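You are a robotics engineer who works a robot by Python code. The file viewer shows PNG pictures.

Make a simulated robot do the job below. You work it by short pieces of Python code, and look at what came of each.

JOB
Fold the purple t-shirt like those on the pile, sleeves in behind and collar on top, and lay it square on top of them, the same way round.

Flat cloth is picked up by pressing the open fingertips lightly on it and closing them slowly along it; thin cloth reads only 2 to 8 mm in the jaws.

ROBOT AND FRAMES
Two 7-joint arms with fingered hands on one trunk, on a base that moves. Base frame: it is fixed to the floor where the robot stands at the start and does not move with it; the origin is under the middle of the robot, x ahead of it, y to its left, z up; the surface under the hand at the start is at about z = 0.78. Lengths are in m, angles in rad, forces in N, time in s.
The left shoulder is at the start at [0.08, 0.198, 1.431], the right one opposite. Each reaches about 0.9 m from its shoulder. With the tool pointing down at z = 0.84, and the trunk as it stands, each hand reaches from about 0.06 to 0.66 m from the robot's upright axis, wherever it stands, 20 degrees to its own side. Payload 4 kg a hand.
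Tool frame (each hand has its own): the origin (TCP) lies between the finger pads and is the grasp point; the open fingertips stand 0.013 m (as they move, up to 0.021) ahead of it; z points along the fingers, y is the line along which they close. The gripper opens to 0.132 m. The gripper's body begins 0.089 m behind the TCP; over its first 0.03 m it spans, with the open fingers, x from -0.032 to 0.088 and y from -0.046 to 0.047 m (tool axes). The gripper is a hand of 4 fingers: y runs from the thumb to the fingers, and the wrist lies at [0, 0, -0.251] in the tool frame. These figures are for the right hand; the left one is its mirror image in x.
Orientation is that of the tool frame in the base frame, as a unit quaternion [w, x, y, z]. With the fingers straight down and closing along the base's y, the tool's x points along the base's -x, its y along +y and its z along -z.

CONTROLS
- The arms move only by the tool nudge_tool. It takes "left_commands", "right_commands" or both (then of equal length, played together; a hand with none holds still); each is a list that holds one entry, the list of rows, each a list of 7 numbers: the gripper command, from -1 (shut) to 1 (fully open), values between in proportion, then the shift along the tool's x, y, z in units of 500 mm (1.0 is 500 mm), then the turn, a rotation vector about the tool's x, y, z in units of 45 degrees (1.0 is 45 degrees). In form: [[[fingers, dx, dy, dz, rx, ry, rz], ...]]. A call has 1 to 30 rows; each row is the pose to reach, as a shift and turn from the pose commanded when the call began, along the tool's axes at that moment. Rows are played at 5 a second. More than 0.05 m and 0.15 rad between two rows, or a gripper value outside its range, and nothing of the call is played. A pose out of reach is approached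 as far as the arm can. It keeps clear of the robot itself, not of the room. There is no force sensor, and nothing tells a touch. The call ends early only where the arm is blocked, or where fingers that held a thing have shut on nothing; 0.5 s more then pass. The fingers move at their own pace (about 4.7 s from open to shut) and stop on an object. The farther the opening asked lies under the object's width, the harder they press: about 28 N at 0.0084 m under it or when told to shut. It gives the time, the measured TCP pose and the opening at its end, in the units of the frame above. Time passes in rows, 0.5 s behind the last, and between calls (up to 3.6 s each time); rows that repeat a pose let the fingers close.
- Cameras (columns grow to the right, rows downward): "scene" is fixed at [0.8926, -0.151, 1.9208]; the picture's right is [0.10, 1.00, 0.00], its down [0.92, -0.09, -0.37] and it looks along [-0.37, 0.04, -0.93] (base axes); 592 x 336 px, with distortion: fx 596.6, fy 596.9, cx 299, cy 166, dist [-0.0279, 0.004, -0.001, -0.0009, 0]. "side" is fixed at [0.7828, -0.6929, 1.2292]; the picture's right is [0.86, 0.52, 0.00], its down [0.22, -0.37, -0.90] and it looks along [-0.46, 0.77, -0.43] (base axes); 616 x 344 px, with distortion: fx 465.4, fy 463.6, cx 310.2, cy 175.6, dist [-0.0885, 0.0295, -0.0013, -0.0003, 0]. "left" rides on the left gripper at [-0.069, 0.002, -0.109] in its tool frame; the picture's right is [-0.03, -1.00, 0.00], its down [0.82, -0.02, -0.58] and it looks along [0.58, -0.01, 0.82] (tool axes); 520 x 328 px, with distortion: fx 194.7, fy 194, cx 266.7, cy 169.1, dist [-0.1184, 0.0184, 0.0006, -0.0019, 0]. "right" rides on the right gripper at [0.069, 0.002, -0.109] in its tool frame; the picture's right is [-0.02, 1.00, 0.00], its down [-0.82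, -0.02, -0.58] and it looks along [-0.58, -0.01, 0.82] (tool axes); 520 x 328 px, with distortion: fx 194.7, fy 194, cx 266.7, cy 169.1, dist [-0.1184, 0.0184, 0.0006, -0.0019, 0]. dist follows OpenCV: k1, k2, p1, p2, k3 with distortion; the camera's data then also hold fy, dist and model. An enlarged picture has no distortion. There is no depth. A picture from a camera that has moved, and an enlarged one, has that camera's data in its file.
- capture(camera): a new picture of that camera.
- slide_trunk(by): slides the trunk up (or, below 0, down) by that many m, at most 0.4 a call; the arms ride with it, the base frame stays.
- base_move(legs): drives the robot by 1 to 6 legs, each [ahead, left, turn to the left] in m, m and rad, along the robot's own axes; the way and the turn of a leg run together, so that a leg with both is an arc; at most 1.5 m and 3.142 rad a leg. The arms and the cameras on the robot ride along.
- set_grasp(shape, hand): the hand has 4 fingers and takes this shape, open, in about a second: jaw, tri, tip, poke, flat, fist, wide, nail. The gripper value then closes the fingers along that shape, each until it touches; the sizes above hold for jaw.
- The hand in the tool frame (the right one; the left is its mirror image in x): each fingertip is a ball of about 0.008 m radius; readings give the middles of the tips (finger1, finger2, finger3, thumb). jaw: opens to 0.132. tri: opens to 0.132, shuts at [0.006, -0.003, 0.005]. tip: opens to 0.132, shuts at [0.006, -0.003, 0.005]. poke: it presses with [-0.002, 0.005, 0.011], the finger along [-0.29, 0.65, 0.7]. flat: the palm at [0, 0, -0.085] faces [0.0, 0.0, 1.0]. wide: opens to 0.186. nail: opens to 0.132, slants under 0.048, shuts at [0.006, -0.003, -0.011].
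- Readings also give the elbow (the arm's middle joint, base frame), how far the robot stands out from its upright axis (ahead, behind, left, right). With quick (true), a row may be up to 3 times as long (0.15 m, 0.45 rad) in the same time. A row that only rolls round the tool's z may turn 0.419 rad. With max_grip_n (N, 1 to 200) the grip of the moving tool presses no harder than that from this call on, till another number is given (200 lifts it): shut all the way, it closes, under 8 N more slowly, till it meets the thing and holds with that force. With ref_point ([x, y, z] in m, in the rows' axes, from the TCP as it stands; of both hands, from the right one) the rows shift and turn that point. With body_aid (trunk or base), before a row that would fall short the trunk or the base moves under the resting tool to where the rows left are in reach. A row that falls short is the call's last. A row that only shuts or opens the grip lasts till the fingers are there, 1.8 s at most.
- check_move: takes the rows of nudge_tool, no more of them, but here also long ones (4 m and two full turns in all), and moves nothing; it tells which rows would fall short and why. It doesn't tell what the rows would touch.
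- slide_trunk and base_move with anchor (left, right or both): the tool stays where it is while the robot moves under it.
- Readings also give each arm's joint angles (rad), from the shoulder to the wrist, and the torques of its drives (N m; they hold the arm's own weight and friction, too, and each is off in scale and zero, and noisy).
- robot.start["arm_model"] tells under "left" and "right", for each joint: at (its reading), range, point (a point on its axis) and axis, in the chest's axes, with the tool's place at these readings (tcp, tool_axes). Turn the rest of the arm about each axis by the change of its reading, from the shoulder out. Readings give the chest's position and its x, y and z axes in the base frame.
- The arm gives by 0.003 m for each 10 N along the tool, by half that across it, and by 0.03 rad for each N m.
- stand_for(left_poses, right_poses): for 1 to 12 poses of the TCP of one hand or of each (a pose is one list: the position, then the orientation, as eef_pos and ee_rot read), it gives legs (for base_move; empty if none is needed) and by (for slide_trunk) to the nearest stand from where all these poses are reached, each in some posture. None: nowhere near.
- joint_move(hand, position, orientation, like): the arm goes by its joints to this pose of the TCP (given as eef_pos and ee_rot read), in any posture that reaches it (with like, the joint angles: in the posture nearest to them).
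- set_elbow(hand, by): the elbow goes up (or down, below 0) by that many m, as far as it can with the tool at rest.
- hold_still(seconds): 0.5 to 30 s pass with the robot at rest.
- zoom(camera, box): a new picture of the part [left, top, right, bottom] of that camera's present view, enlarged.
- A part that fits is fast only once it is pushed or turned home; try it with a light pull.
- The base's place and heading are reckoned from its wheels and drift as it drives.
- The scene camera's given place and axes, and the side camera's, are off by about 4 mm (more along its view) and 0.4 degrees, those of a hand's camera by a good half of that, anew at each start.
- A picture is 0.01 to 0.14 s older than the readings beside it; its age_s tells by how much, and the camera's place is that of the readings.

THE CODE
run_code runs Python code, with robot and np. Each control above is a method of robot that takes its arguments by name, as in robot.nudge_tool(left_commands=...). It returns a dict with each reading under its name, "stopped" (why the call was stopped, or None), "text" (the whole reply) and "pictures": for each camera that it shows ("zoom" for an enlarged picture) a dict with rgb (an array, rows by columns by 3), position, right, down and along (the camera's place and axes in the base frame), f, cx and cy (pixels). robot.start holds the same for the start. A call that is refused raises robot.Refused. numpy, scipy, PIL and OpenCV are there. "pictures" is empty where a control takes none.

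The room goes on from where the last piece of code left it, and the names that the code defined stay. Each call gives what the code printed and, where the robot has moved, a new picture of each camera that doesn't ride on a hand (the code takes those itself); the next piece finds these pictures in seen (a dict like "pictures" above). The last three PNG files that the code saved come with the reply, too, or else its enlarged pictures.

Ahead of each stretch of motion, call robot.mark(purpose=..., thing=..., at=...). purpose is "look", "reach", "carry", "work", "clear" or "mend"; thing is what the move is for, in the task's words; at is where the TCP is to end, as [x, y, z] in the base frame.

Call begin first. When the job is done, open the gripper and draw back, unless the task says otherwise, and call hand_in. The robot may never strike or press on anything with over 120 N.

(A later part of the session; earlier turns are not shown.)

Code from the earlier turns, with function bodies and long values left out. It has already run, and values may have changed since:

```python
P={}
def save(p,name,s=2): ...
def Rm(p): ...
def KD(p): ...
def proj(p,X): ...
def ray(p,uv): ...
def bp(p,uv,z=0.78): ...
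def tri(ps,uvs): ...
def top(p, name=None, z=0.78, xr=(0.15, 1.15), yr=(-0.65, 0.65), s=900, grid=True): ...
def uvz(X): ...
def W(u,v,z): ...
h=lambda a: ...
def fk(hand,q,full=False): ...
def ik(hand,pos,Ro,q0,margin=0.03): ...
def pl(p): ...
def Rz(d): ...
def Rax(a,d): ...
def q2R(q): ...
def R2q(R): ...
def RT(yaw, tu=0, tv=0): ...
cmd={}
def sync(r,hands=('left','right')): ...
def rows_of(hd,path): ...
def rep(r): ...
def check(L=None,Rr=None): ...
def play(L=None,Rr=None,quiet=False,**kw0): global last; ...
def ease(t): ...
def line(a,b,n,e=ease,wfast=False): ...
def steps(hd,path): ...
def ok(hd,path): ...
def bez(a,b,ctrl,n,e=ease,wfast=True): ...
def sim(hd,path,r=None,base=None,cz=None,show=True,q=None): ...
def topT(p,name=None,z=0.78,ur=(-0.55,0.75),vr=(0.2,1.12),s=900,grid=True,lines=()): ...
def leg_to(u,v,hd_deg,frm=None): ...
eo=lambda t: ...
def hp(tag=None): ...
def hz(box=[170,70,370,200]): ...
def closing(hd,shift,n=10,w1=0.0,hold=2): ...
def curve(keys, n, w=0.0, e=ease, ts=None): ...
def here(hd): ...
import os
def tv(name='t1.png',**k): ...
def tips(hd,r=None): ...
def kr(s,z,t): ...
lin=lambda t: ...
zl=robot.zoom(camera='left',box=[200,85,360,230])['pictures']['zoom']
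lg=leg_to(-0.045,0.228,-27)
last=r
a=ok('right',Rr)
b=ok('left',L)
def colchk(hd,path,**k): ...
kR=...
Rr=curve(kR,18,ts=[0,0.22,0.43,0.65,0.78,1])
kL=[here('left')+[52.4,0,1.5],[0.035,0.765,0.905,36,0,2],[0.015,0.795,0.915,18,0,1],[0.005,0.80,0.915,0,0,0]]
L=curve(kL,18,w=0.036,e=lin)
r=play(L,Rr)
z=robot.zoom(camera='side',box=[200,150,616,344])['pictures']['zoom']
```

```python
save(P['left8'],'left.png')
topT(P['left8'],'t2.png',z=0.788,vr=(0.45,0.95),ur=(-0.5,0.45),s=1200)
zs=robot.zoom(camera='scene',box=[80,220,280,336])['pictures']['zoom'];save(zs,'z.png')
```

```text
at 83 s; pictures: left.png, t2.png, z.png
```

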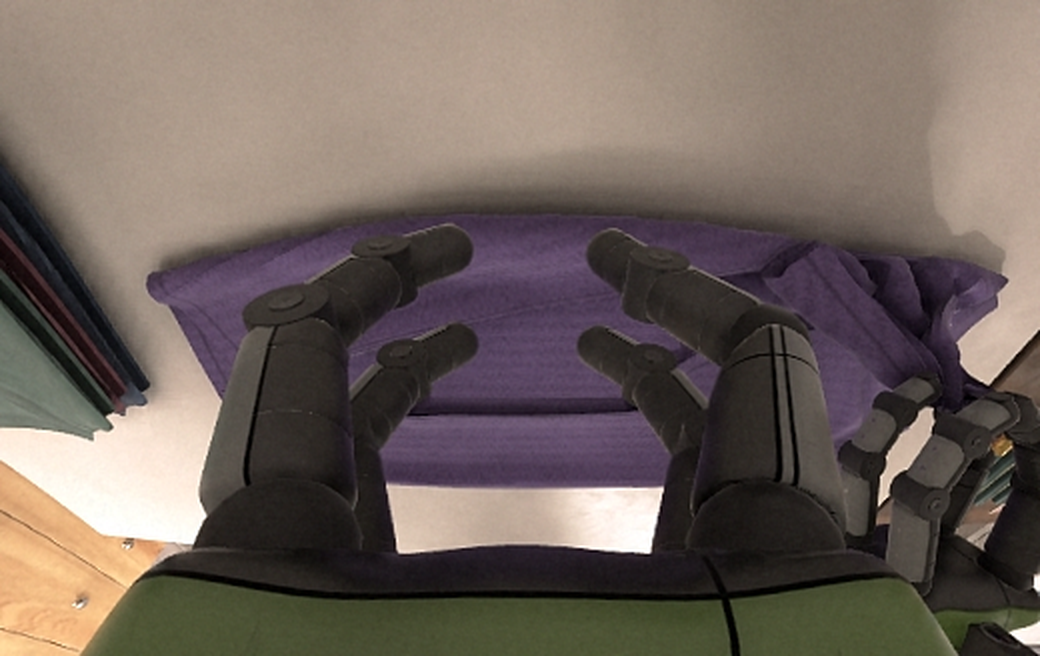

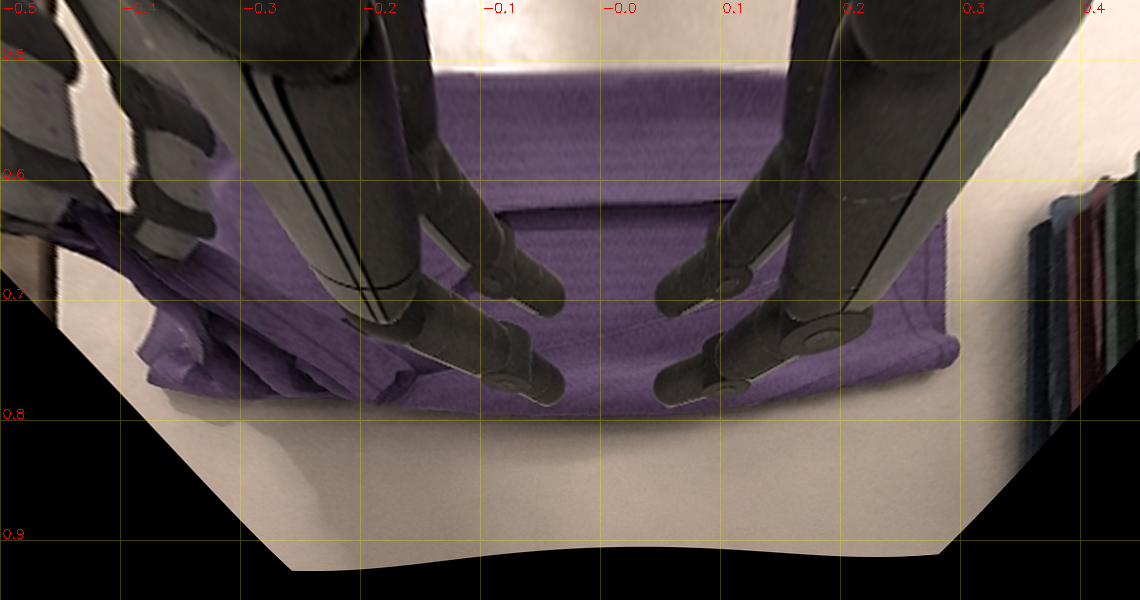

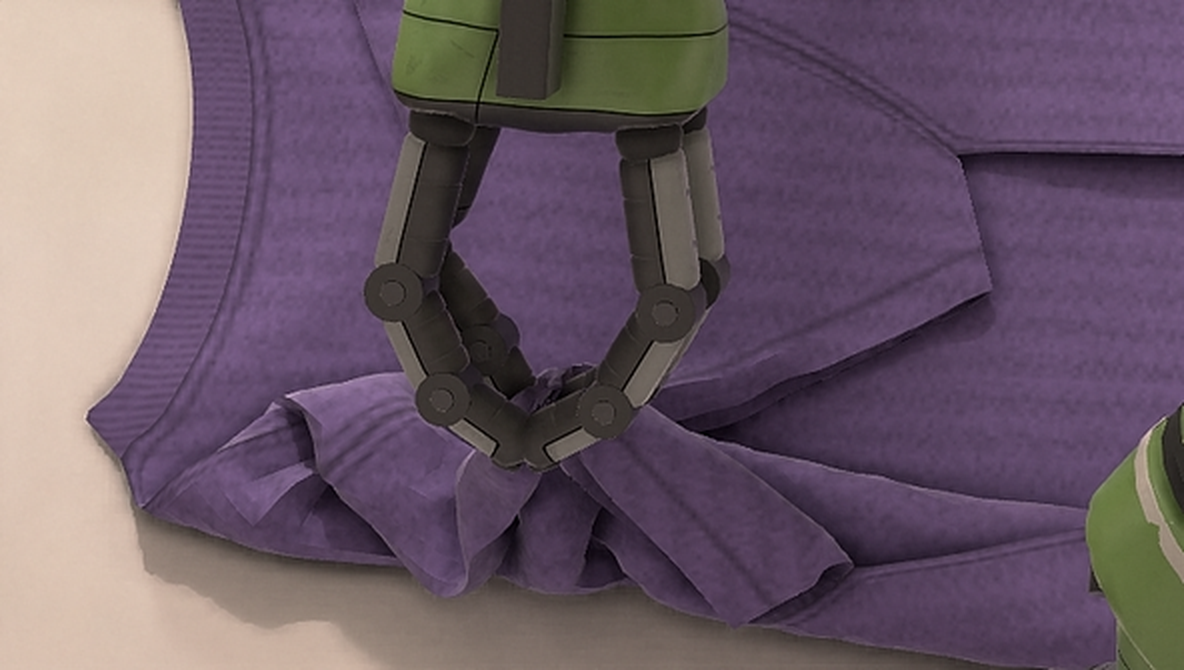

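```python
def coldist(hd,q):
    T,Ro,pts=fk(hd,q,True);j=pts[2];y=abs(j[1]);a=q[0];best=9
    for s in np.linspace(-1,1,9):
        px=j[0]+s*0.065*np.sin(a)-0.05*np.cos(a);py=y-s*0.065*np.cos(a)-0.05*np.sin(a)
        best=min(best,max(px+0.058,py-0.115))
    return best
def colchk(hd,path,**k):
    o=sim(hd,path,show=False,**k)
    return round(float(min(coldist(hd,q) for q,e,_ in o)),3),round(float(max(e for _,e,_ in o)),4)
pre=(W(0.215,0.678,0.865),RT(108),0.036)
c=np.array(last['chest position']);Rc=np.array(last['chest axes']).T
for q0 in [[0.9,-0.3,0.8,1.5,2.0,2.6,-1.2],[0.9,-0.45,0.9,1.5,2.1,2.5,-1.2],[0.9,-0.6,1.2,1.4,2.2,2.4,-1.2]]:
    q,e=ik('left',Rc.T@(pre[0]-c),Rc.T@pre[1],np.array(q0));print(q.round(2),round(e,4),round(coldist('left',q),3))
L=line(cmd['left'],pre,16);print('by rows',colchk('left',L),ok('left',L));o=sim('left',L[3::4])
```

```text
[ 0.85 -0.6   1.22  1.44  1.88  2.82 -1.33] 0.0 0.007
[ 0.85 -0.63  1.27  1.4   1.94  2.76 -1.27] 0.0 0.004
[ 0.85 -0.7   1.38  1.31  2.05  2.63 -1.16] 0.0 -0.003
by rows (0.002, 0.0) every row is in reach
[ 0.34 -0.41  1.54  0.84  2.08  2.6  -2.13] err 0.0000 j3 [ 0.015  0.176 -0.154] elbow z 1.070
[ 0.5  -0.57  1.48  1.09  2.02  2.67 -1.79] err 0.0000 j3 [-0.002  0.154 -0.141] elbow z 1.047
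[ 0.7  -0.64  1.37  1.29  1.97  2.72 -1.47] err 0.0000 j3 [ 0.001  0.134 -0.134] elbow z 1.027
[ 0.85 -0.64  1.28  1.39  1.95  2.74 -1.26] err 0.0000 j3 [ 0.012  0.123 -0.135] elbow z 1.014
at 83 s; pictures: scene, side
```

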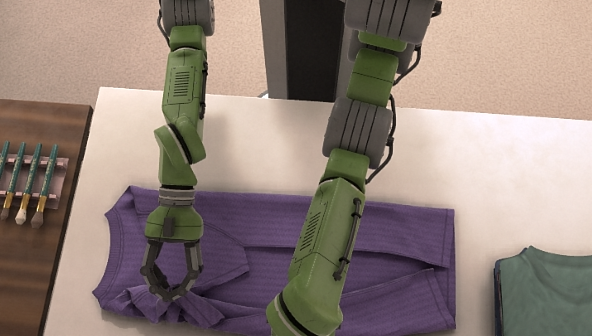

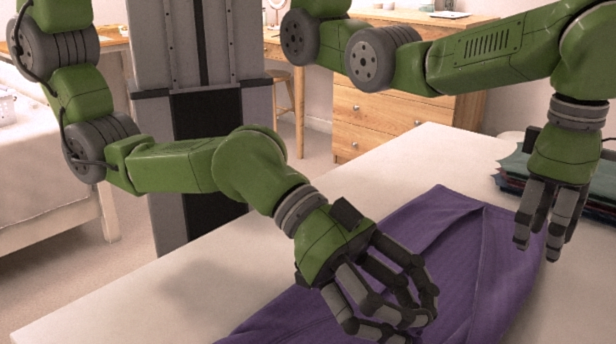

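```python
robot.mark(purpose='mend',thing='far flap of the purple t-shirt, take its hem corner again',at=W(0.215,0.678,0.80).round(3).tolist())
lg=leg_to(-0.052,0.20,-4);print(lg)
r=robot.base_move(legs=[lg],anchor='right');last=r;rep(r);sync(r);print(uvz(np.r_[r['robot x, y, heading'][:2],0]))
pre=(W(0.215,0.682,0.845),RT(108),0.036)
L=line(cmd['left'],pre,12);print('by rows',colchk('left',L),ok('left',L),steps('left',L))
if colchk('left',L)[0]>0.02:
    r=play(L)
    if r['stopped']: sync(r)
zl=robot.zoom(camera='left',box=[170,50,370,230])['pictures']['zoom'];save(zl,'z3.png')
z=robot.zoom(camera='side',box=[430,160,600,270])['pictures']['zoom'];save(z,'z2.png')
tv();
```

```text
[-0.023638495880698274, -0.01164045399824454, 0.3926352217287712]
t 86.8 stopped None base [0.1874, -0.0867, -0.229] chest z 1.2623
left uvz [0.2206 0.7084 0.9155] err mm [-54.3 227.9   0.5] rot err 22.8 w 0.0353 q [0.25, -0.257, 1.543, 0.667, 2.119, 2.55, -2.388]
    tips [[-0.0181, 0.0263, 0.005], [0.0183, 0.0265, 0.0051], [0.018, -0.0265, 0.0056], [-0.018, -0.0266, 0.0059]] tq [-0.78, 10.76, 14.04, 6.35, -0.09, -0.03, -0.08]
right uvz [-0.2171  0.7466  0.9045] err mm [ 2.4  4.5 -0.5] rot err 0.5 w 0.0116 q [-0.197, -0.67, 0.773, 1.728, 0.033, -0.822, -1.162]
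    tips [[0.0173, 0.0045, 0.0017], [-0.0177, 0.005, 0.0003], [-0.0178, -0.0041, 0.0009], [0.0189, -0.0102, 0.0029]] tq [-0.59, 3.31, 10.31, 6.83, -0.22, 0.63, 0.09]
[[-0.0542  0.1992  0.    ]]
by rows (0.048, 0.0) every row is in reach (np.float64(0.0078), 0.154)
Traceback (most recent call last):
  File "code47", line 8, in <module>
    r=play(L)
  File "code7", line 43, in play
    r=robot.nudge_tool(**kw);last=r
Refused: row 6 steps farther than a row can; nothing moved
at 87 s; pictures: scene, side
```

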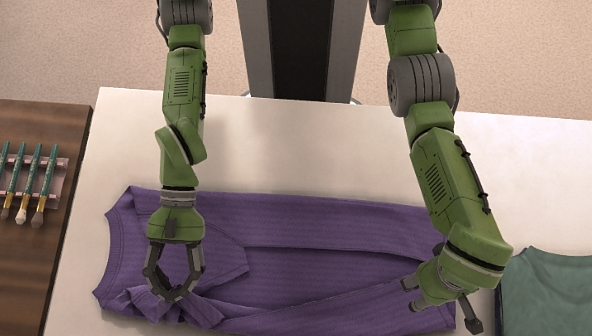

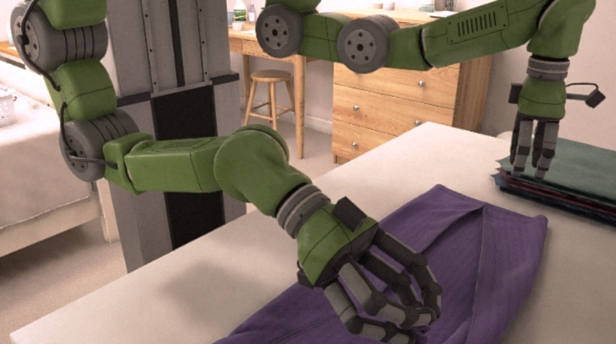

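```python
L=line(cmd['left'],pre,14);print(steps('left',L))
r=play(L)
if r['stopped']: sync(r)
zl=robot.zoom(camera='left',box=[170,50,370,230])['pictures']['zoom'];save(zl,'z3.png')
zd=robot.zoom(camera='side',box=[430,160,600,270])['pictures']['zoom'];save(zd,'z2.png')
```

```text
(np.float64(0.0067), 0.132)
t 92.9 stopped None base [0.1874, -0.0866, -0.229] chest z 1.2623
left uvz [0.2152 0.6818 0.8455] err mm [-0.2  0.2  0.5] rot err 0.4 w 0.0353 q [0.248, -0.258, 1.066, 1.168, 2.073, 2.604, -0.939]
    tips [[-0.0181, 0.0263, 0.005], [0.0183, 0.0265, 0.0051], [0.018, -0.0265, 0.0056], [-0.018, -0.0266, 0.0059]] tq [-0.23, 10.16, 12.82, 6.41, -0.18, 0.02, -0.06]
right uvz [-0.2173  0.7467  0.9044] err mm [ 0.1 -0.2 -0.1] rot err 0.2 w 0.0116 q [-0.197, -0.67, 0.773, 1.726, 0.033, -0.822, -1.162]
    tips [[0.0173, 0.0045, 0.0017], [-0.0177, 0.005, 0.0003], [-0.0178, -0.0041, 0.0009], [0.0189, -0.0102, 0.0029]] tq [-0.58, 3.74, 10.23, 6.81, -0.18, 0.67, 0.05]
at 93 s; pictures: scene, side, z3.png, z2.png
```

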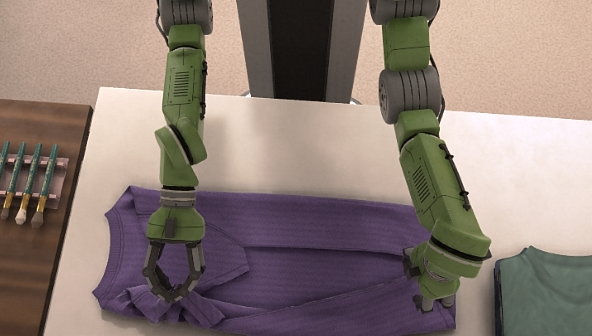

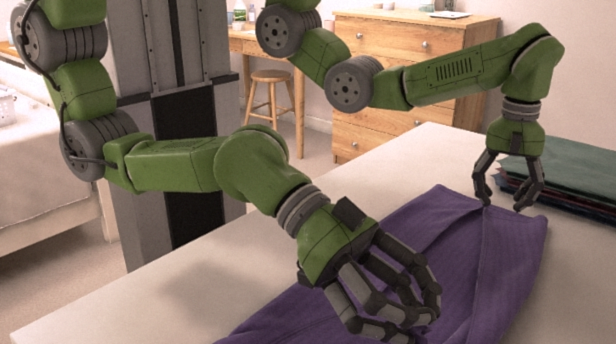

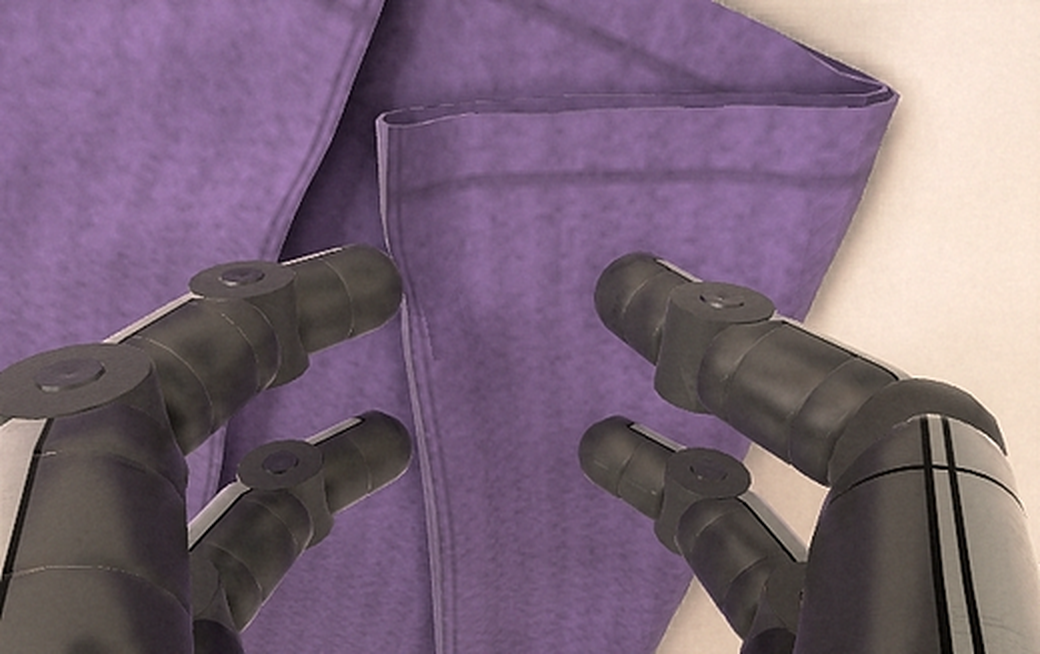

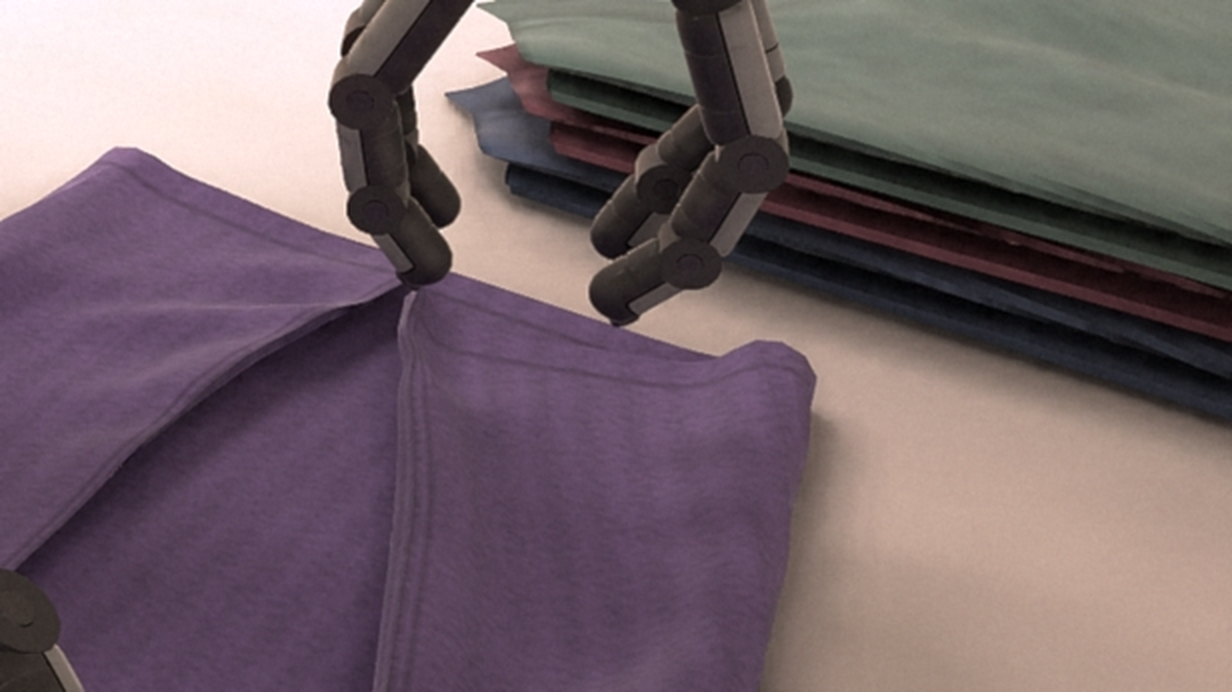

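```python
tp=tips('left');print(tp)
TW=np.array([W(*t) for t in tp]);pp=proj(zd,TW)*2+0.5;print(pp.round(0))
obs=np.array([[437,197],[427,258],[617,294],[617,229]]);d=(obs-pp).mean(0);print(obs-pp)
zd2=dict(zd);zd2['cx']+=d[0]/2;zd2['cy']+=d[1]/2
X,e=tri([zl,zd2],[h([378,118]),h([412,292])]);print('corner',uvz(X),e)
# edge line: intersect side rays with the plane through the left camera and the edge
a=ray(zl,[h([380,140]),h([436,640])]);n=np.cross(a[0],a[1])
for q in [[403,320],[398,400],[393,500],[385,620]]:
    v=ray(zd2,[h(q)])[0];o=zd2['position'];t=((zl['position']-o)@n)/(v@n);print(uvz(o+v*t))
print('near flap edge',uvz(bp(zl,[h([383,5]),h([282,255]),h([225,440])],0.792)))
print('fold',uvz(bp(zl,[h([900,96]),h([805,320]),h([660,650])],0.79)))
```

```text
[[0.2241 0.6511 0.8405]
 [0.1895 0.6624 0.8404]
 [0.2065 0.7126 0.8399]
 [0.2407 0.7013 0.8396]]
[[437. 198.]
 [429. 252.]
 [629. 288.]
 [628. 232.]]
[[  0.21665297  -0.58895128]
 [ -2.25723702   5.78475545]
 [-11.68004457   6.3618826 ]
 [-11.2745287   -3.23713921]]
corner [[0.2472 0.6424 0.7964]] [array([3.2, 0.4]), array([-2.2, -0.7])]
[[0.2245 0.6496 0.7985]]
[[0.1797 0.6661 0.7976]]
[[0.1278 0.6855 0.7977]]
[[0.075  0.7049 0.7961]]
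near flap edge [[0.2672 0.6365 0.792 ]
 [0.2066 0.6249 0.792 ]
 [0.1426 0.6174 0.792 ]]
fold [[0.2898 0.75   0.79  ]
 [0.236  0.762  0.79  ]
 [0.0945 0.7915 0.79  ]]
at 93 s; pictures: none, as the robot has not moved
```

```python
n2=np.array([0.342,0.94]);e0=np.array([0.193,0.6612])
g=(W(*(e0+0.009*n2),0.7995),RT(110),0.03)
L=line(cmd['left'],g,6,e=eo,wfast=True)
p,R,w=g;L+=[(p+W(*n2,0)*0.015*i/8,R,0.03*(1-i/8)) for i in range(1,9)];L+=[L[-1]]
r=play(L)
if r['stopped']: sync(r)
zl=robot.zoom(camera='left',box=[170,50,370,230])['pictures']['zoom'];save(zl,'z3.png')
zd=robot.zoom(camera='side',box=[430,160,600,270])['pictures']['zoom'];save(zd,'z2.png')
```

```text
t 96.3 stopped None base [0.1874, -0.0866, -0.229] chest z 1.2623
left uvz [0.2009 0.6844 0.8004] err mm [ 0.6 -0.4  0.9] rot err 0.4 w 0.0096 q [0.211, -0.204, 0.864, 1.243, 2.203, 2.44, -0.738]
    tips [[-0.0184, 0.0091, 0.0027], [0.0181, 0.0063, 0.0019], [0.0182, -0.0072, 0.0022], [-0.0184, -0.0072, 0.0027]] tq [0.56, 6.25, 8.99, 3.29, -2.52, -0.42, -0.18]
right uvz [-0.2172  0.7469  0.9043] err mm [ 0.3 -0.1 -0.2] rot err 0.2 w 0.0116 q [-0.197, -0.668, 0.773, 1.726, 0.033, -0.822, -1.162]
    tips [[0.0173, 0.0045, 0.0017], [-0.0177, 0.005, 0.0003], [-0.0178, -0.0041, 0.0009], [0.0189, -0.0102, 0.0029]] tq [-0.63, 3.22, 10.27, 7.16, -0.24, 0.66, 0.08]
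at 97 s; pictures: scene, side, z3.png, z2.png
```

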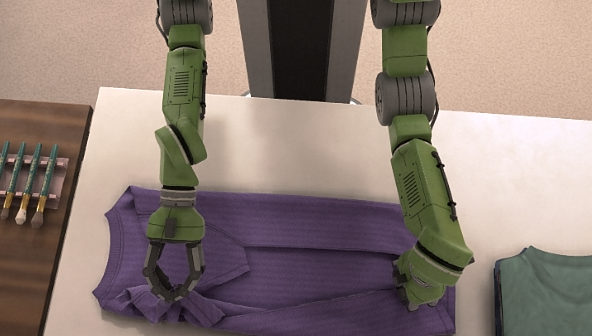

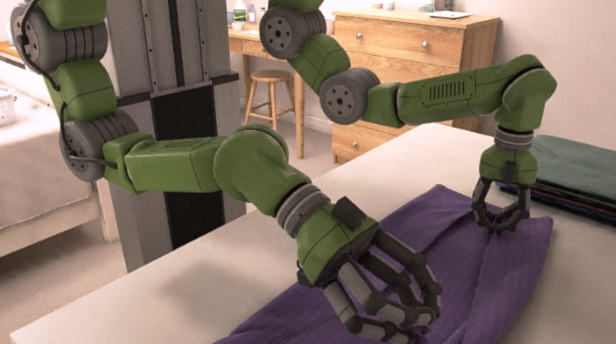

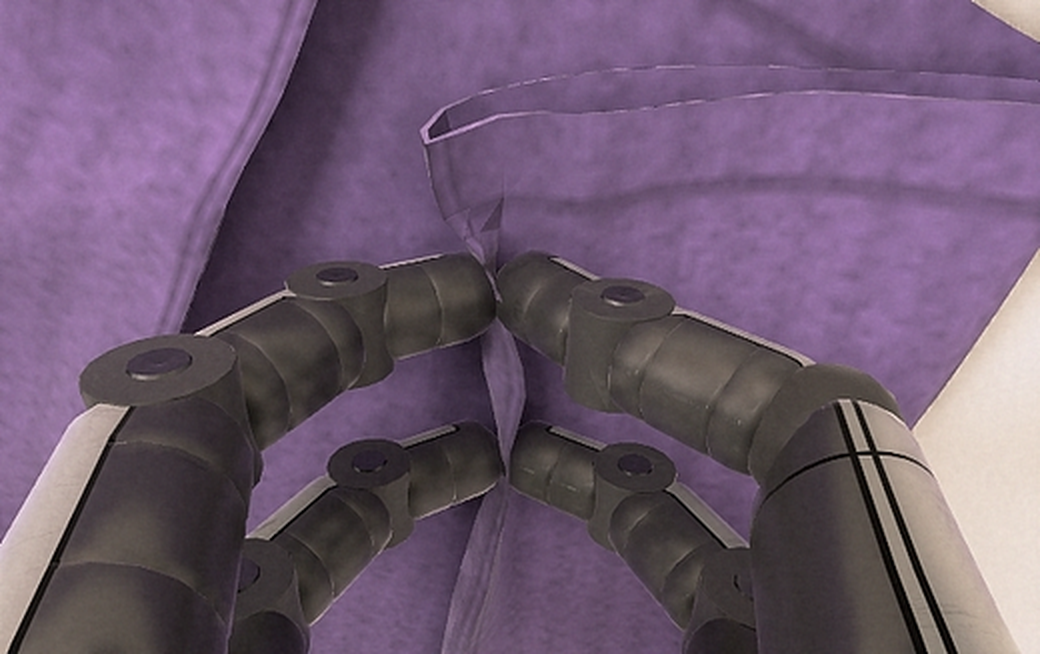

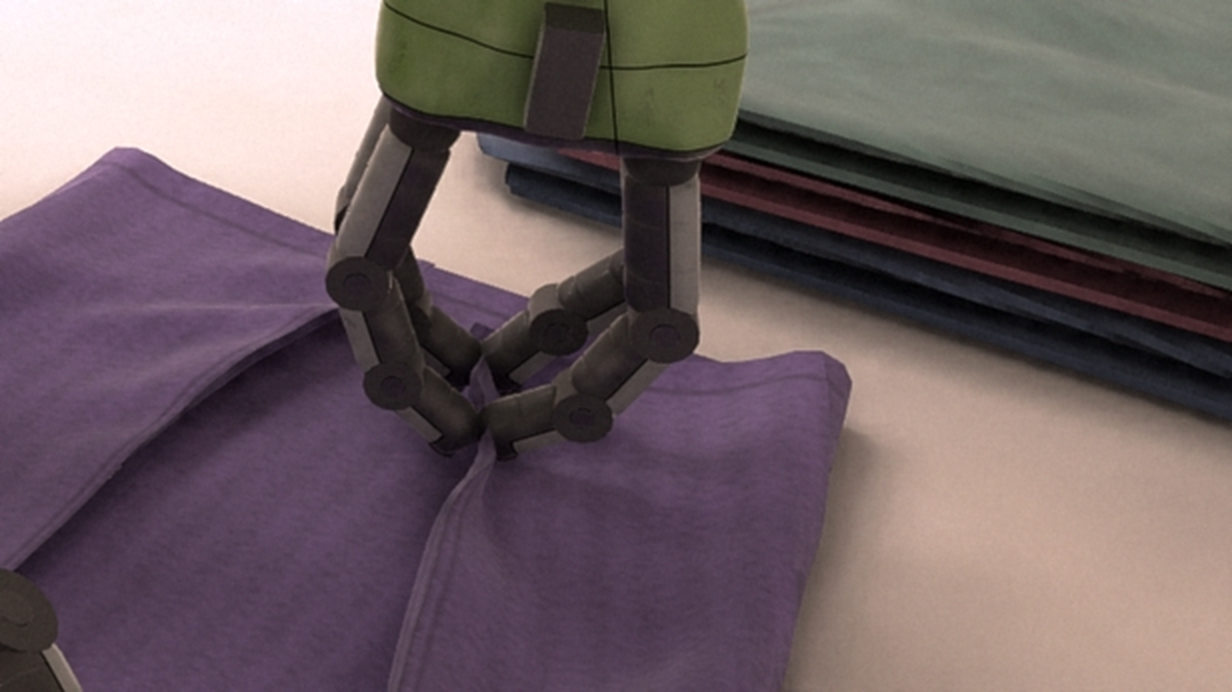

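```python
robot.mark(purpose='mend',thing='open the far side of the purple t-shirt to fold it again',at=W(-0.218,0.975,0.865).round(3).tolist())
kL=[here('left')+[110,0,0],[0.206,0.700,0.845,107,0,0],[0.216,0.755,0.882,101,0,0],[0.227,0.815,0.872,95,0,0],[0.234,0.856,0.835,91,0,0]]
kR=[here('right')+[0,0,-65],[-0.218,0.785,0.928,0,0,-60],[-0.218,0.85,0.938,0,0,-54],[-0.219,0.92,0.912,0,0,-47],[-0.22,0.974,0.866,0,0,-40]]
L=curve(kL,16);Rr=curve(kR,16)
print(colchk('left',L),colchk('right',Rr),ok('left',L),ok('right',Rr),steps('left',L),steps('right',Rr))
r=play(L,Rr)
if r['stopped']: sync(r)
hp('9');tv();
```

```text
(0.057, 0.0) (0.035, 0.0) every row is in reach every row is in reach (np.float64(0.0234), 0.035) (np.float64(0.024), 0.038)
t 101.0 stopped None base [0.1874, -0.0866, -0.229] chest z 1.2623
left uvz [0.2341 0.8562 0.8357] err mm [0.2 0.  0.7] rot err 0.4 w 0.0073 q [0.223, 0.628, 0.442, 0.66, 2.407, 2.135, -0.878]
    tips [[-0.0181, 0.007, 0.0027], [0.018, 0.0082, 0.0038], [0.0179, -0.0053, 0.0029], [-0.0187, -0.0033, 0.0018]] tq [-0.77, 18.64, 13.88, 6.43, -0.12, -0.24, -0.03]
right uvz [-0.2196  0.9738  0.8658] err mm [-0.2  0.5 -0.2] rot err 0.2 w 0.0116 q [-0.122, 0.45, 0.581, 0.672, 0.271, -1.176, -1.173]
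    tips [[0.0173, 0.0045, 0.0017], [-0.0177, 0.005, 0.0003], [-0.0178, -0.0041, 0.0009], [0.0189, -0.0102, 0.0029]] tq [-0.34, 17.59, 14.21, 6.69, -0.2, 0.54, 0.04]
at 101 s; pictures: scene, side, left.png, right.png, t1.png
```

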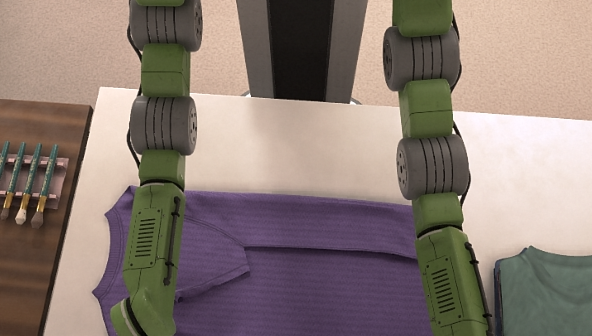

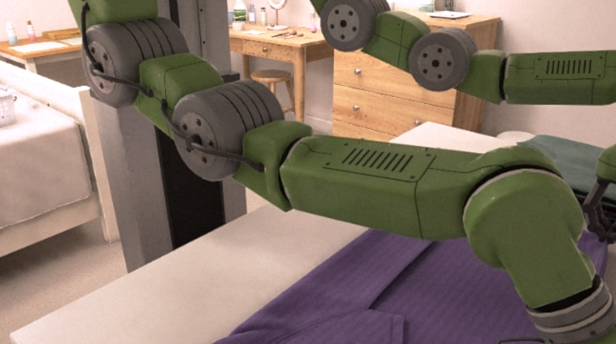

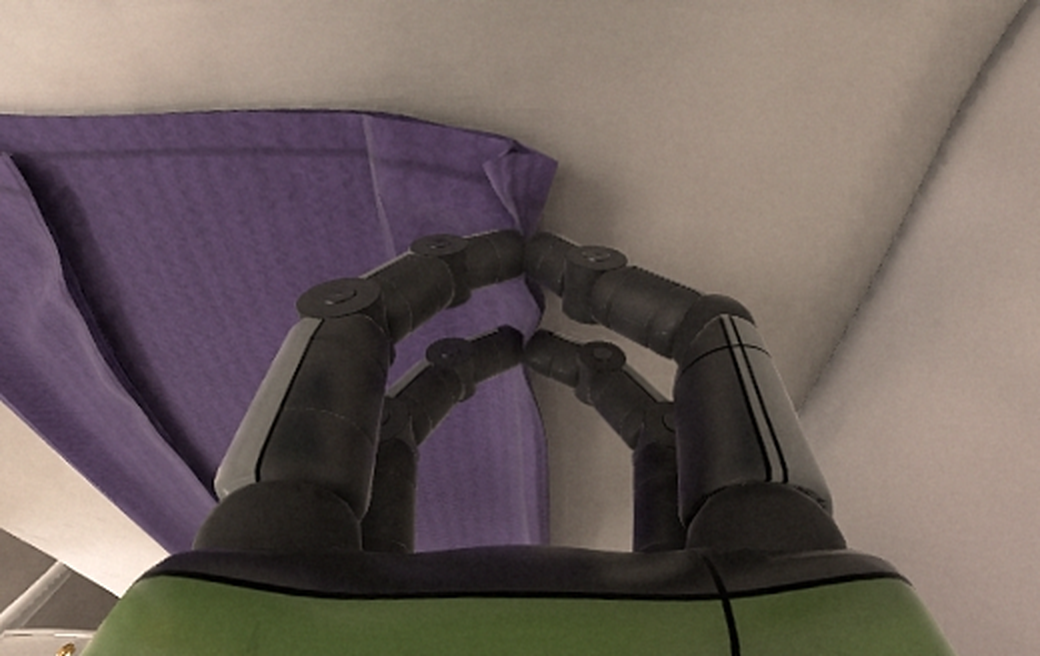

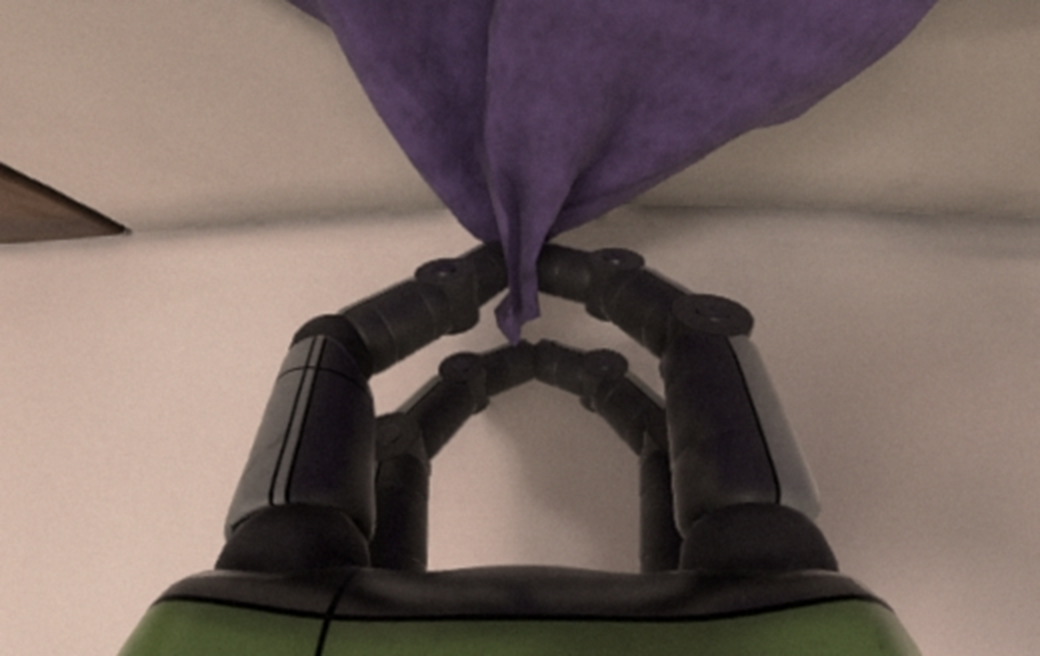

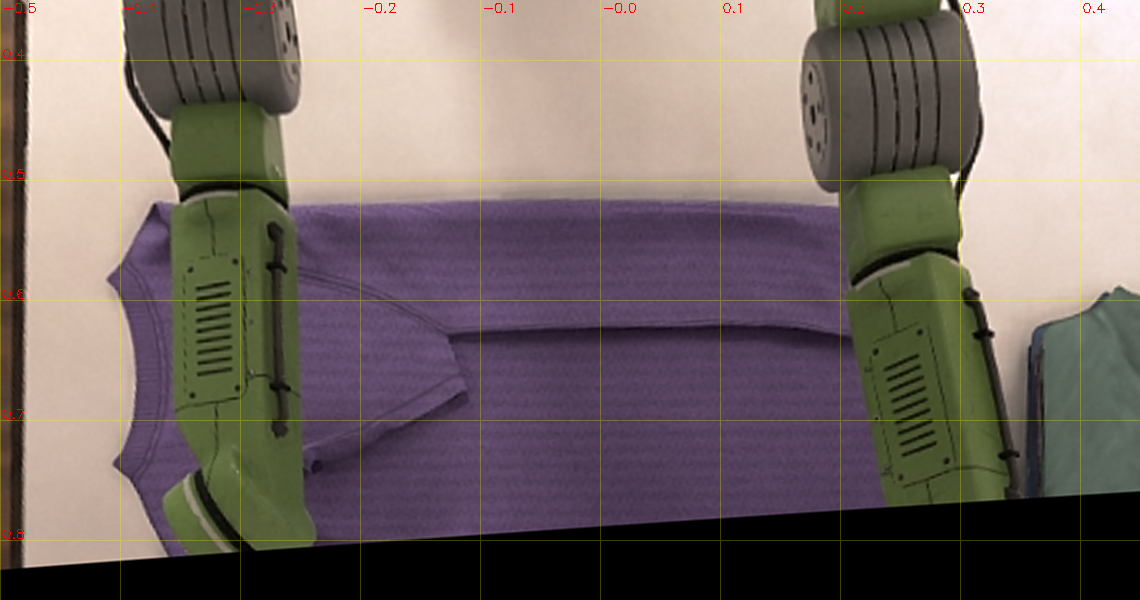

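```python
robot.mark(purpose='work',thing='fold the far side and sleeve of the purple t-shirt in',at=W(-0.22,0.65,0.85).round(3).tolist())
kL=[here('left')+[91,0,0],[0.235,0.828,0.854,90,0,-2],[0.236,0.795,0.863,90,0,-6],[0.237,0.765,0.857,90,0,-11],[0.238,0.742,0.842,90,0,-15]]
kR=[here('right')+[0,0,-40],[-0.22,0.915,0.925,0,0,-50],[-0.22,0.835,0.958,0,0,-59],[-0.22,0.75,0.945,0,0,-65],[-0.22,0.688,0.898,0,0,-68]]
L=curve(kL,16);Rr=curve(kR,16)
print(colchk('left',L),colchk('right',Rr),ok('left',L),ok('right',Rr),steps('left',L),steps('right',Rr))
if colchk('right',Rr)[0]>0.015:
    r=play(L,Rr)
    if r['stopped']: sync(r)
    hp('10');tv();
```

```text
(0.064, 0.0) (0.034, 0.0) every row is in reach every row is in reach (np.float64(0.0108), 0.028) (np.float64(0.0277), 0.049)
t 104.7 stopped None base [0.1874, -0.0866, -0.229] chest z 1.2623
left uvz [0.2376 0.7425 0.8426] err mm [ 0.4 -0.4  0.6] rot err 0.3 w 0.0069 q [0.304, -0.152, 0.822, 1.344, 2.431, 2.189, -0.995]
    tips [[-0.0181, 0.007, 0.0027], [0.0184, 0.0056, 0.0024], [0.0179, -0.0053, 0.0029], [-0.0179, -0.004, 0.0011]] tq [-0.42, 10.52, 12.66, 6.52, -0.16, -0.21, -0.14]
right uvz [-0.2204  0.6878  0.8984] err mm [-0.3 -0.3  0.4] rot err 0.4 w 0.0116 q [-0.234, -0.867, 0.721, 1.869, -0.136, -0.649, -1.077]
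    tips [[0.0173, 0.0045, 0.0017], [-0.0177, 0.005, 0.0003], [-0.0178, -0.0041, 0.0009], [0.0189, -0.0102, 0.0029]] tq [-0.86, 0.29, 8.3, 7.1, -0.28, 0.72, 0.08]
at 105 s; pictures: scene, side, left.png, right.png, t1.png
```

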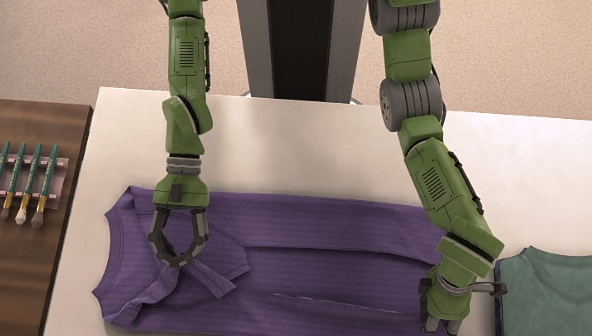

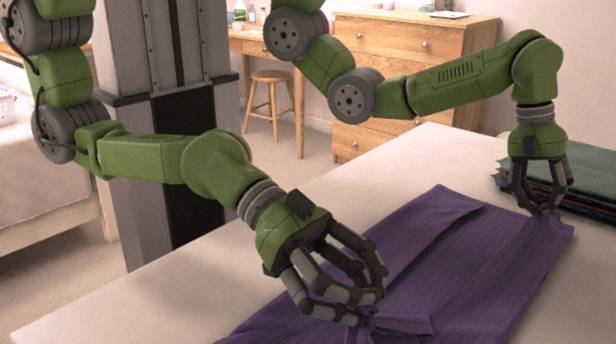

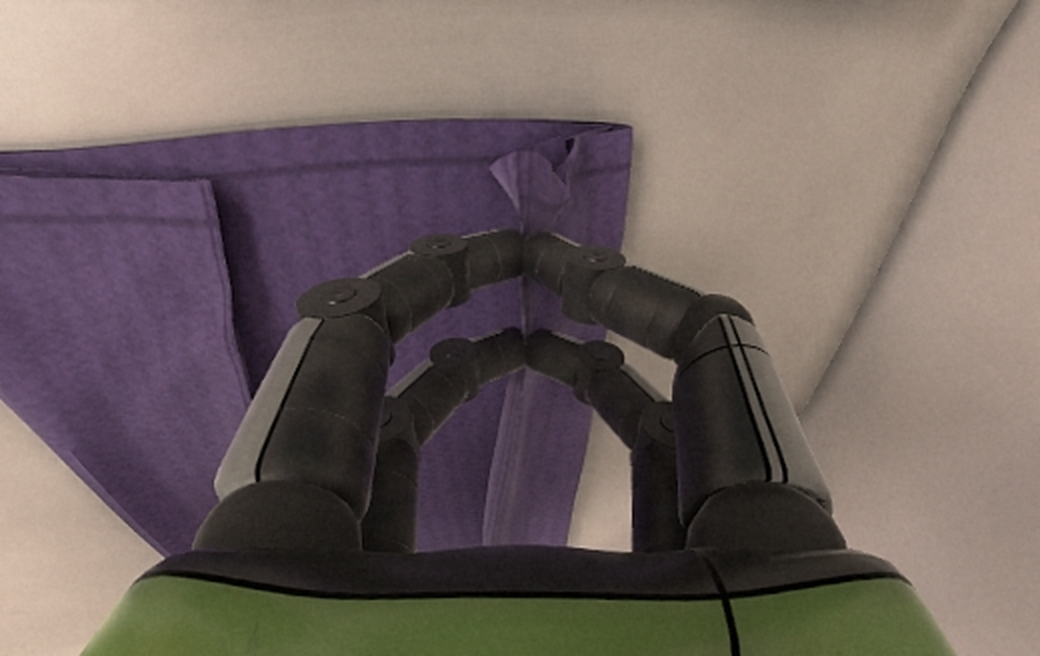

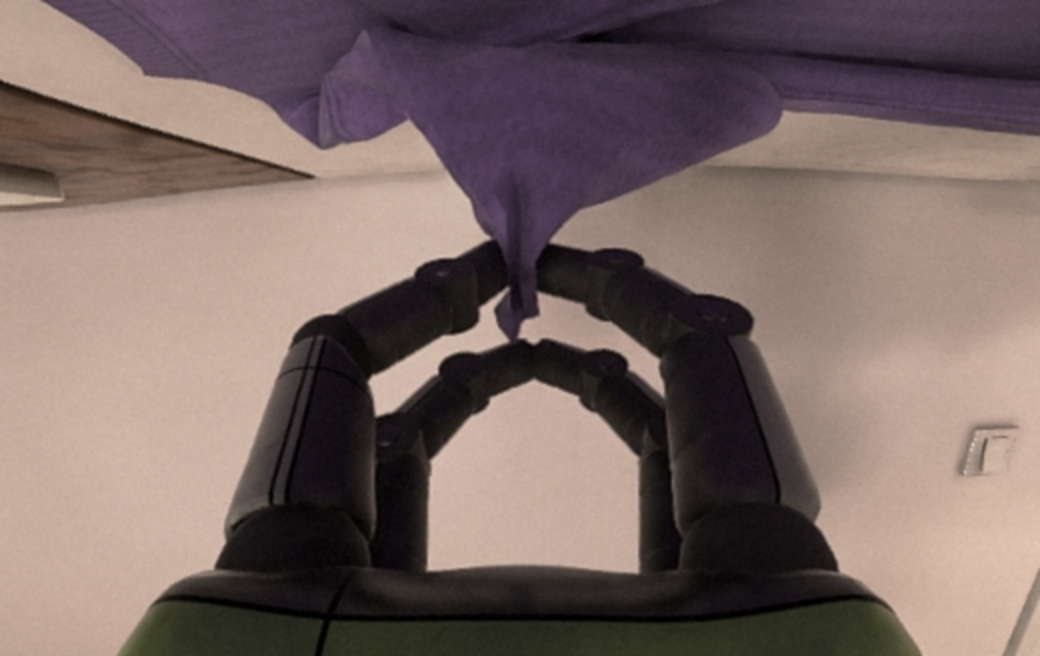

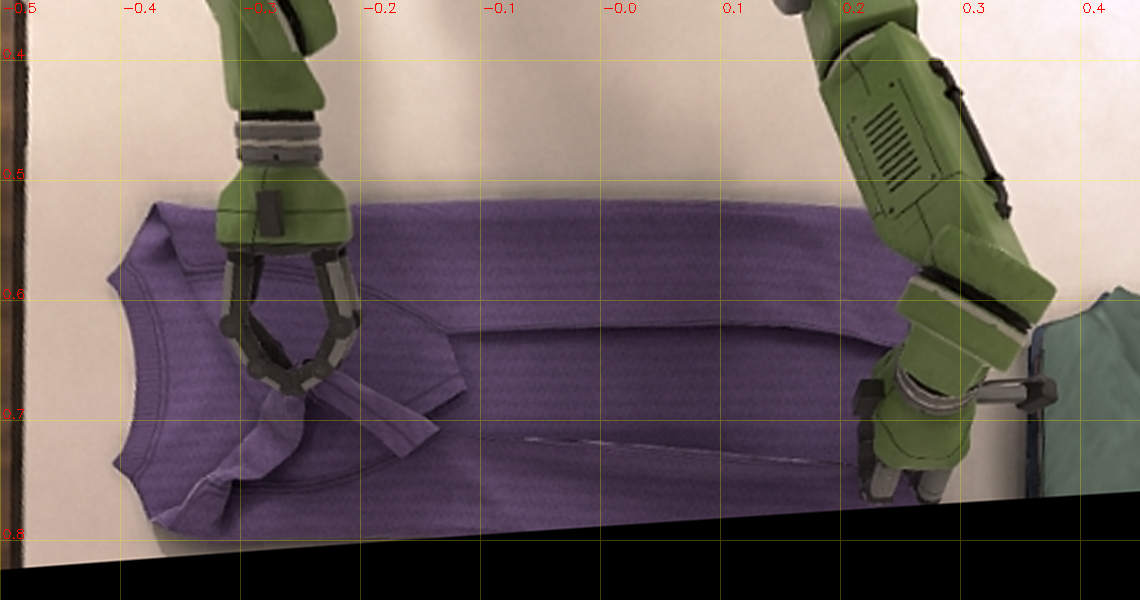

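```python
print('L far fold',uvz(bp(P['left10'],[h([632,127]),h([622,250]),h([592,420]),h([567,545])],0.787)))
print('L near fold',uvz(bp(P['left10'],[h([2,402]),h([160,550])],0.786)))
print(tips('right'),tips('left'))
zs=robot.zoom(camera='scene',box=[80,220,280,336])['pictures']['zoom'];save(zs,'z.png')
z=robot.zoom(camera='side',box=[280,190,616,344])['pictures']['zoom'];save(z,'z2.png')
```

```text
L far fold [[ 0.2911  0.7993  0.787 ]
 [ 0.2352  0.803   0.787 ]
 [ 0.1163  0.8014  0.787 ]
 [-0.0545  0.7986  0.787 ]]
L near fold [[0.1923 0.5082 0.786 ]
 [0.0553 0.5054 0.786 ]]
[[-0.2159  0.6828  0.8817]
 [-0.2154  0.6947  0.9147]
 [-0.2245  0.6953  0.9146]
 [-0.2306  0.6834  0.8798]] [[0.2558 0.7364 0.8383]
 [0.2193 0.7377 0.8387]
 [0.2198 0.7484 0.8411]
 [0.2556 0.7466 0.8427]]
at 105 s; pictures: z.png, z2.png
```

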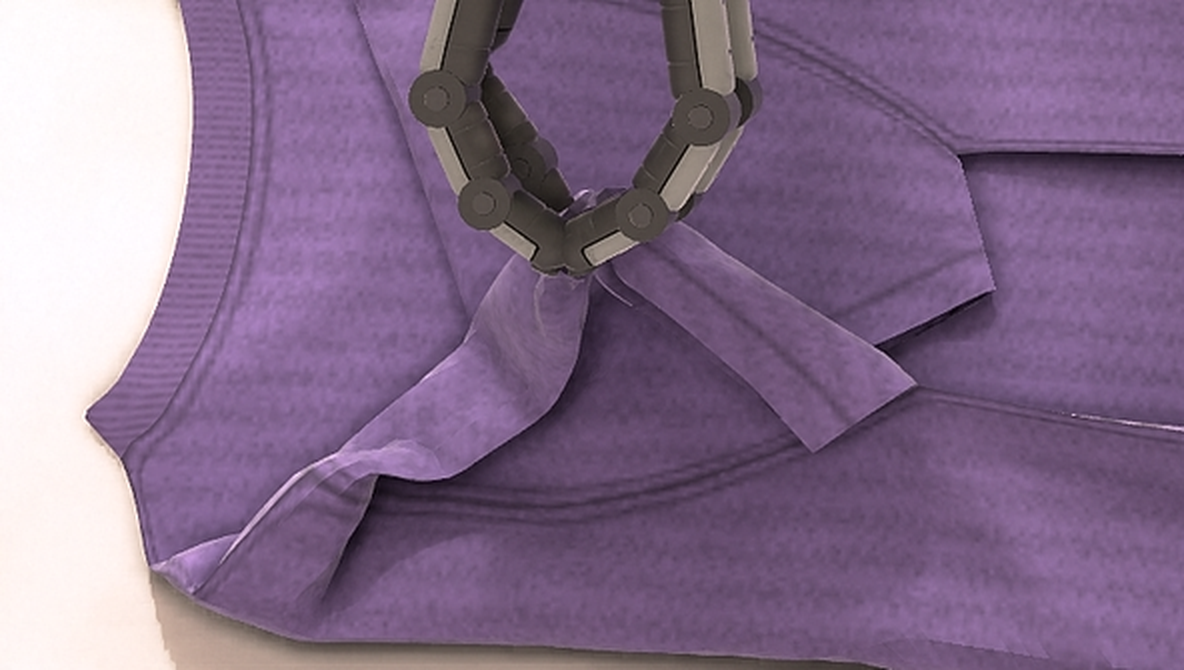

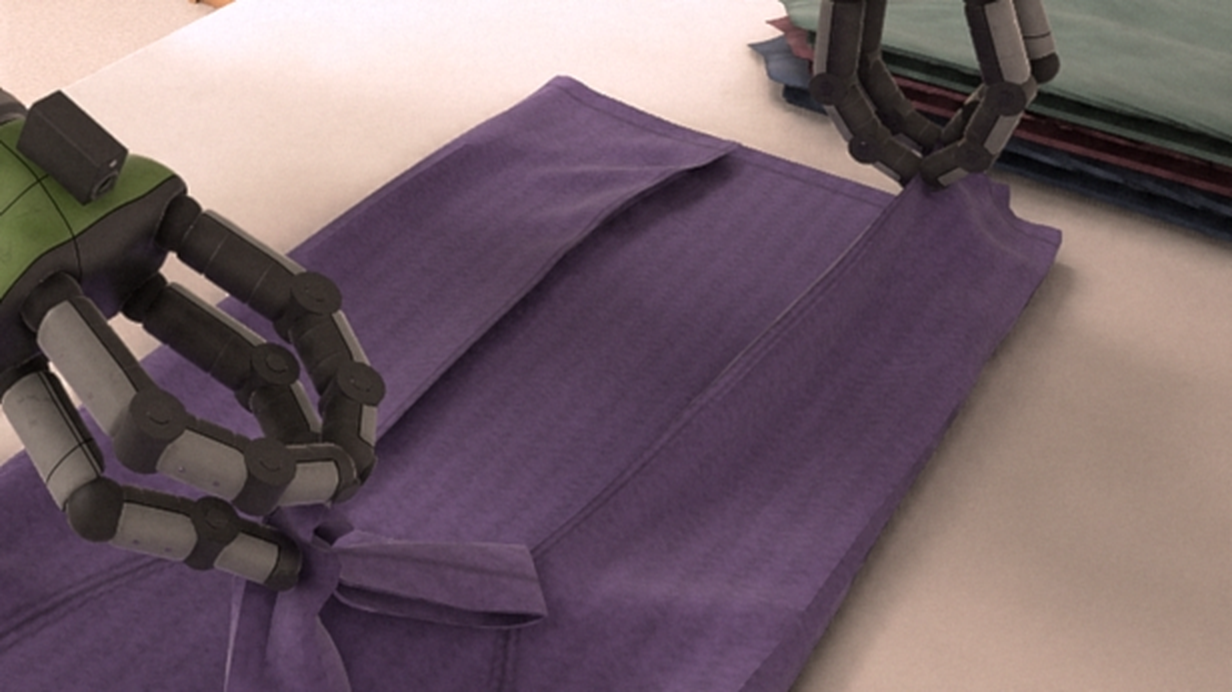

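```python
kL=[here('left')+[90,0,-15],[0.238,0.724,0.826,90,0,-17],[0.238,0.713,0.808,90,0,-17]]
kR=[here('right')+[0,0,-68],[-0.22,0.670,0.874,0,0,-68],[-0.22,0.660,0.850,0,0,-67]]
L=curve(kL,6);Rr=curve(kR,6)
kL2=[kL[-1]+[0.0],[0.238,0.697,0.811,90,0,-10,0.024],[0.236,0.682,0.822,90,0,-2,0.036]]
kR2=[kR[-1]+[0.0],[-0.22,0.659,0.851,0,0,-66,0.026],[-0.22,0.660,0.853,0,0,-64,0.05]]
L+=curve(kL2,9,e=lin);Rr+=curve(kR2,9,e=lin)
print(colchk('left',L),colchk('right',Rr),ok('left',L),ok('right',Rr),steps('left',L),steps('right',Rr))
r=play(L,Rr)
if r['stopped']: sync(r)
tv();
zs=robot.zoom(camera='scene',box=[80,220,280,336])['pictures']['zoom'];save(zs,'z.png')
z=robot.zoom(camera='side',box=[280,190,616,344])['pictures']['zoom'];save(z,'z2.png')
```

```text
(0.053, 0.0) (0.062, 0.0) every row is in reach every row is in reach (np.float64(0.0093), 0.033) (np.float64(0.0116), 0.009)
t 108.4 stopped None base [0.1874, -0.0866, -0.229] chest z 1.2623
left uvz [0.2358 0.6818 0.8224] err mm [-0.2 -0.2  0.4] rot err 0.3 w 0.0343 q [0.304, -0.244, 0.956, 1.236, 2.201, 2.456, -1.192]
    tips [[-0.0179, 0.025, 0.006], [0.0177, 0.0261, 0.0057], [0.0181, -0.0249, 0.0057], [-0.018, -0.0256, 0.0048]] tq [-0.52, 9.96, 12.53, 5.84, -0.14, -0.02, -0.11]
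right uvz [-0.2208  0.6604  0.8527] err mm [ 0.2 -0.8 -0.3] rot err 0.3 w 0.0488 q [-0.257, -0.901, 0.658, 1.852, -0.206, -0.606, -1.016]
    tips [[0.0179, 0.033, 0.0054], [-0.0179, 0.0325, 0.0048], [-0.0174, -0.0322, 0.0051], [0.0182, -0.0328, 0.005]] tq [-0.53, -0.35, 7.85, 6.94, -0.3, 0.59, 0.1]
at 108 s; pictures: scene, side, t1.png, z.png, z2.png
```

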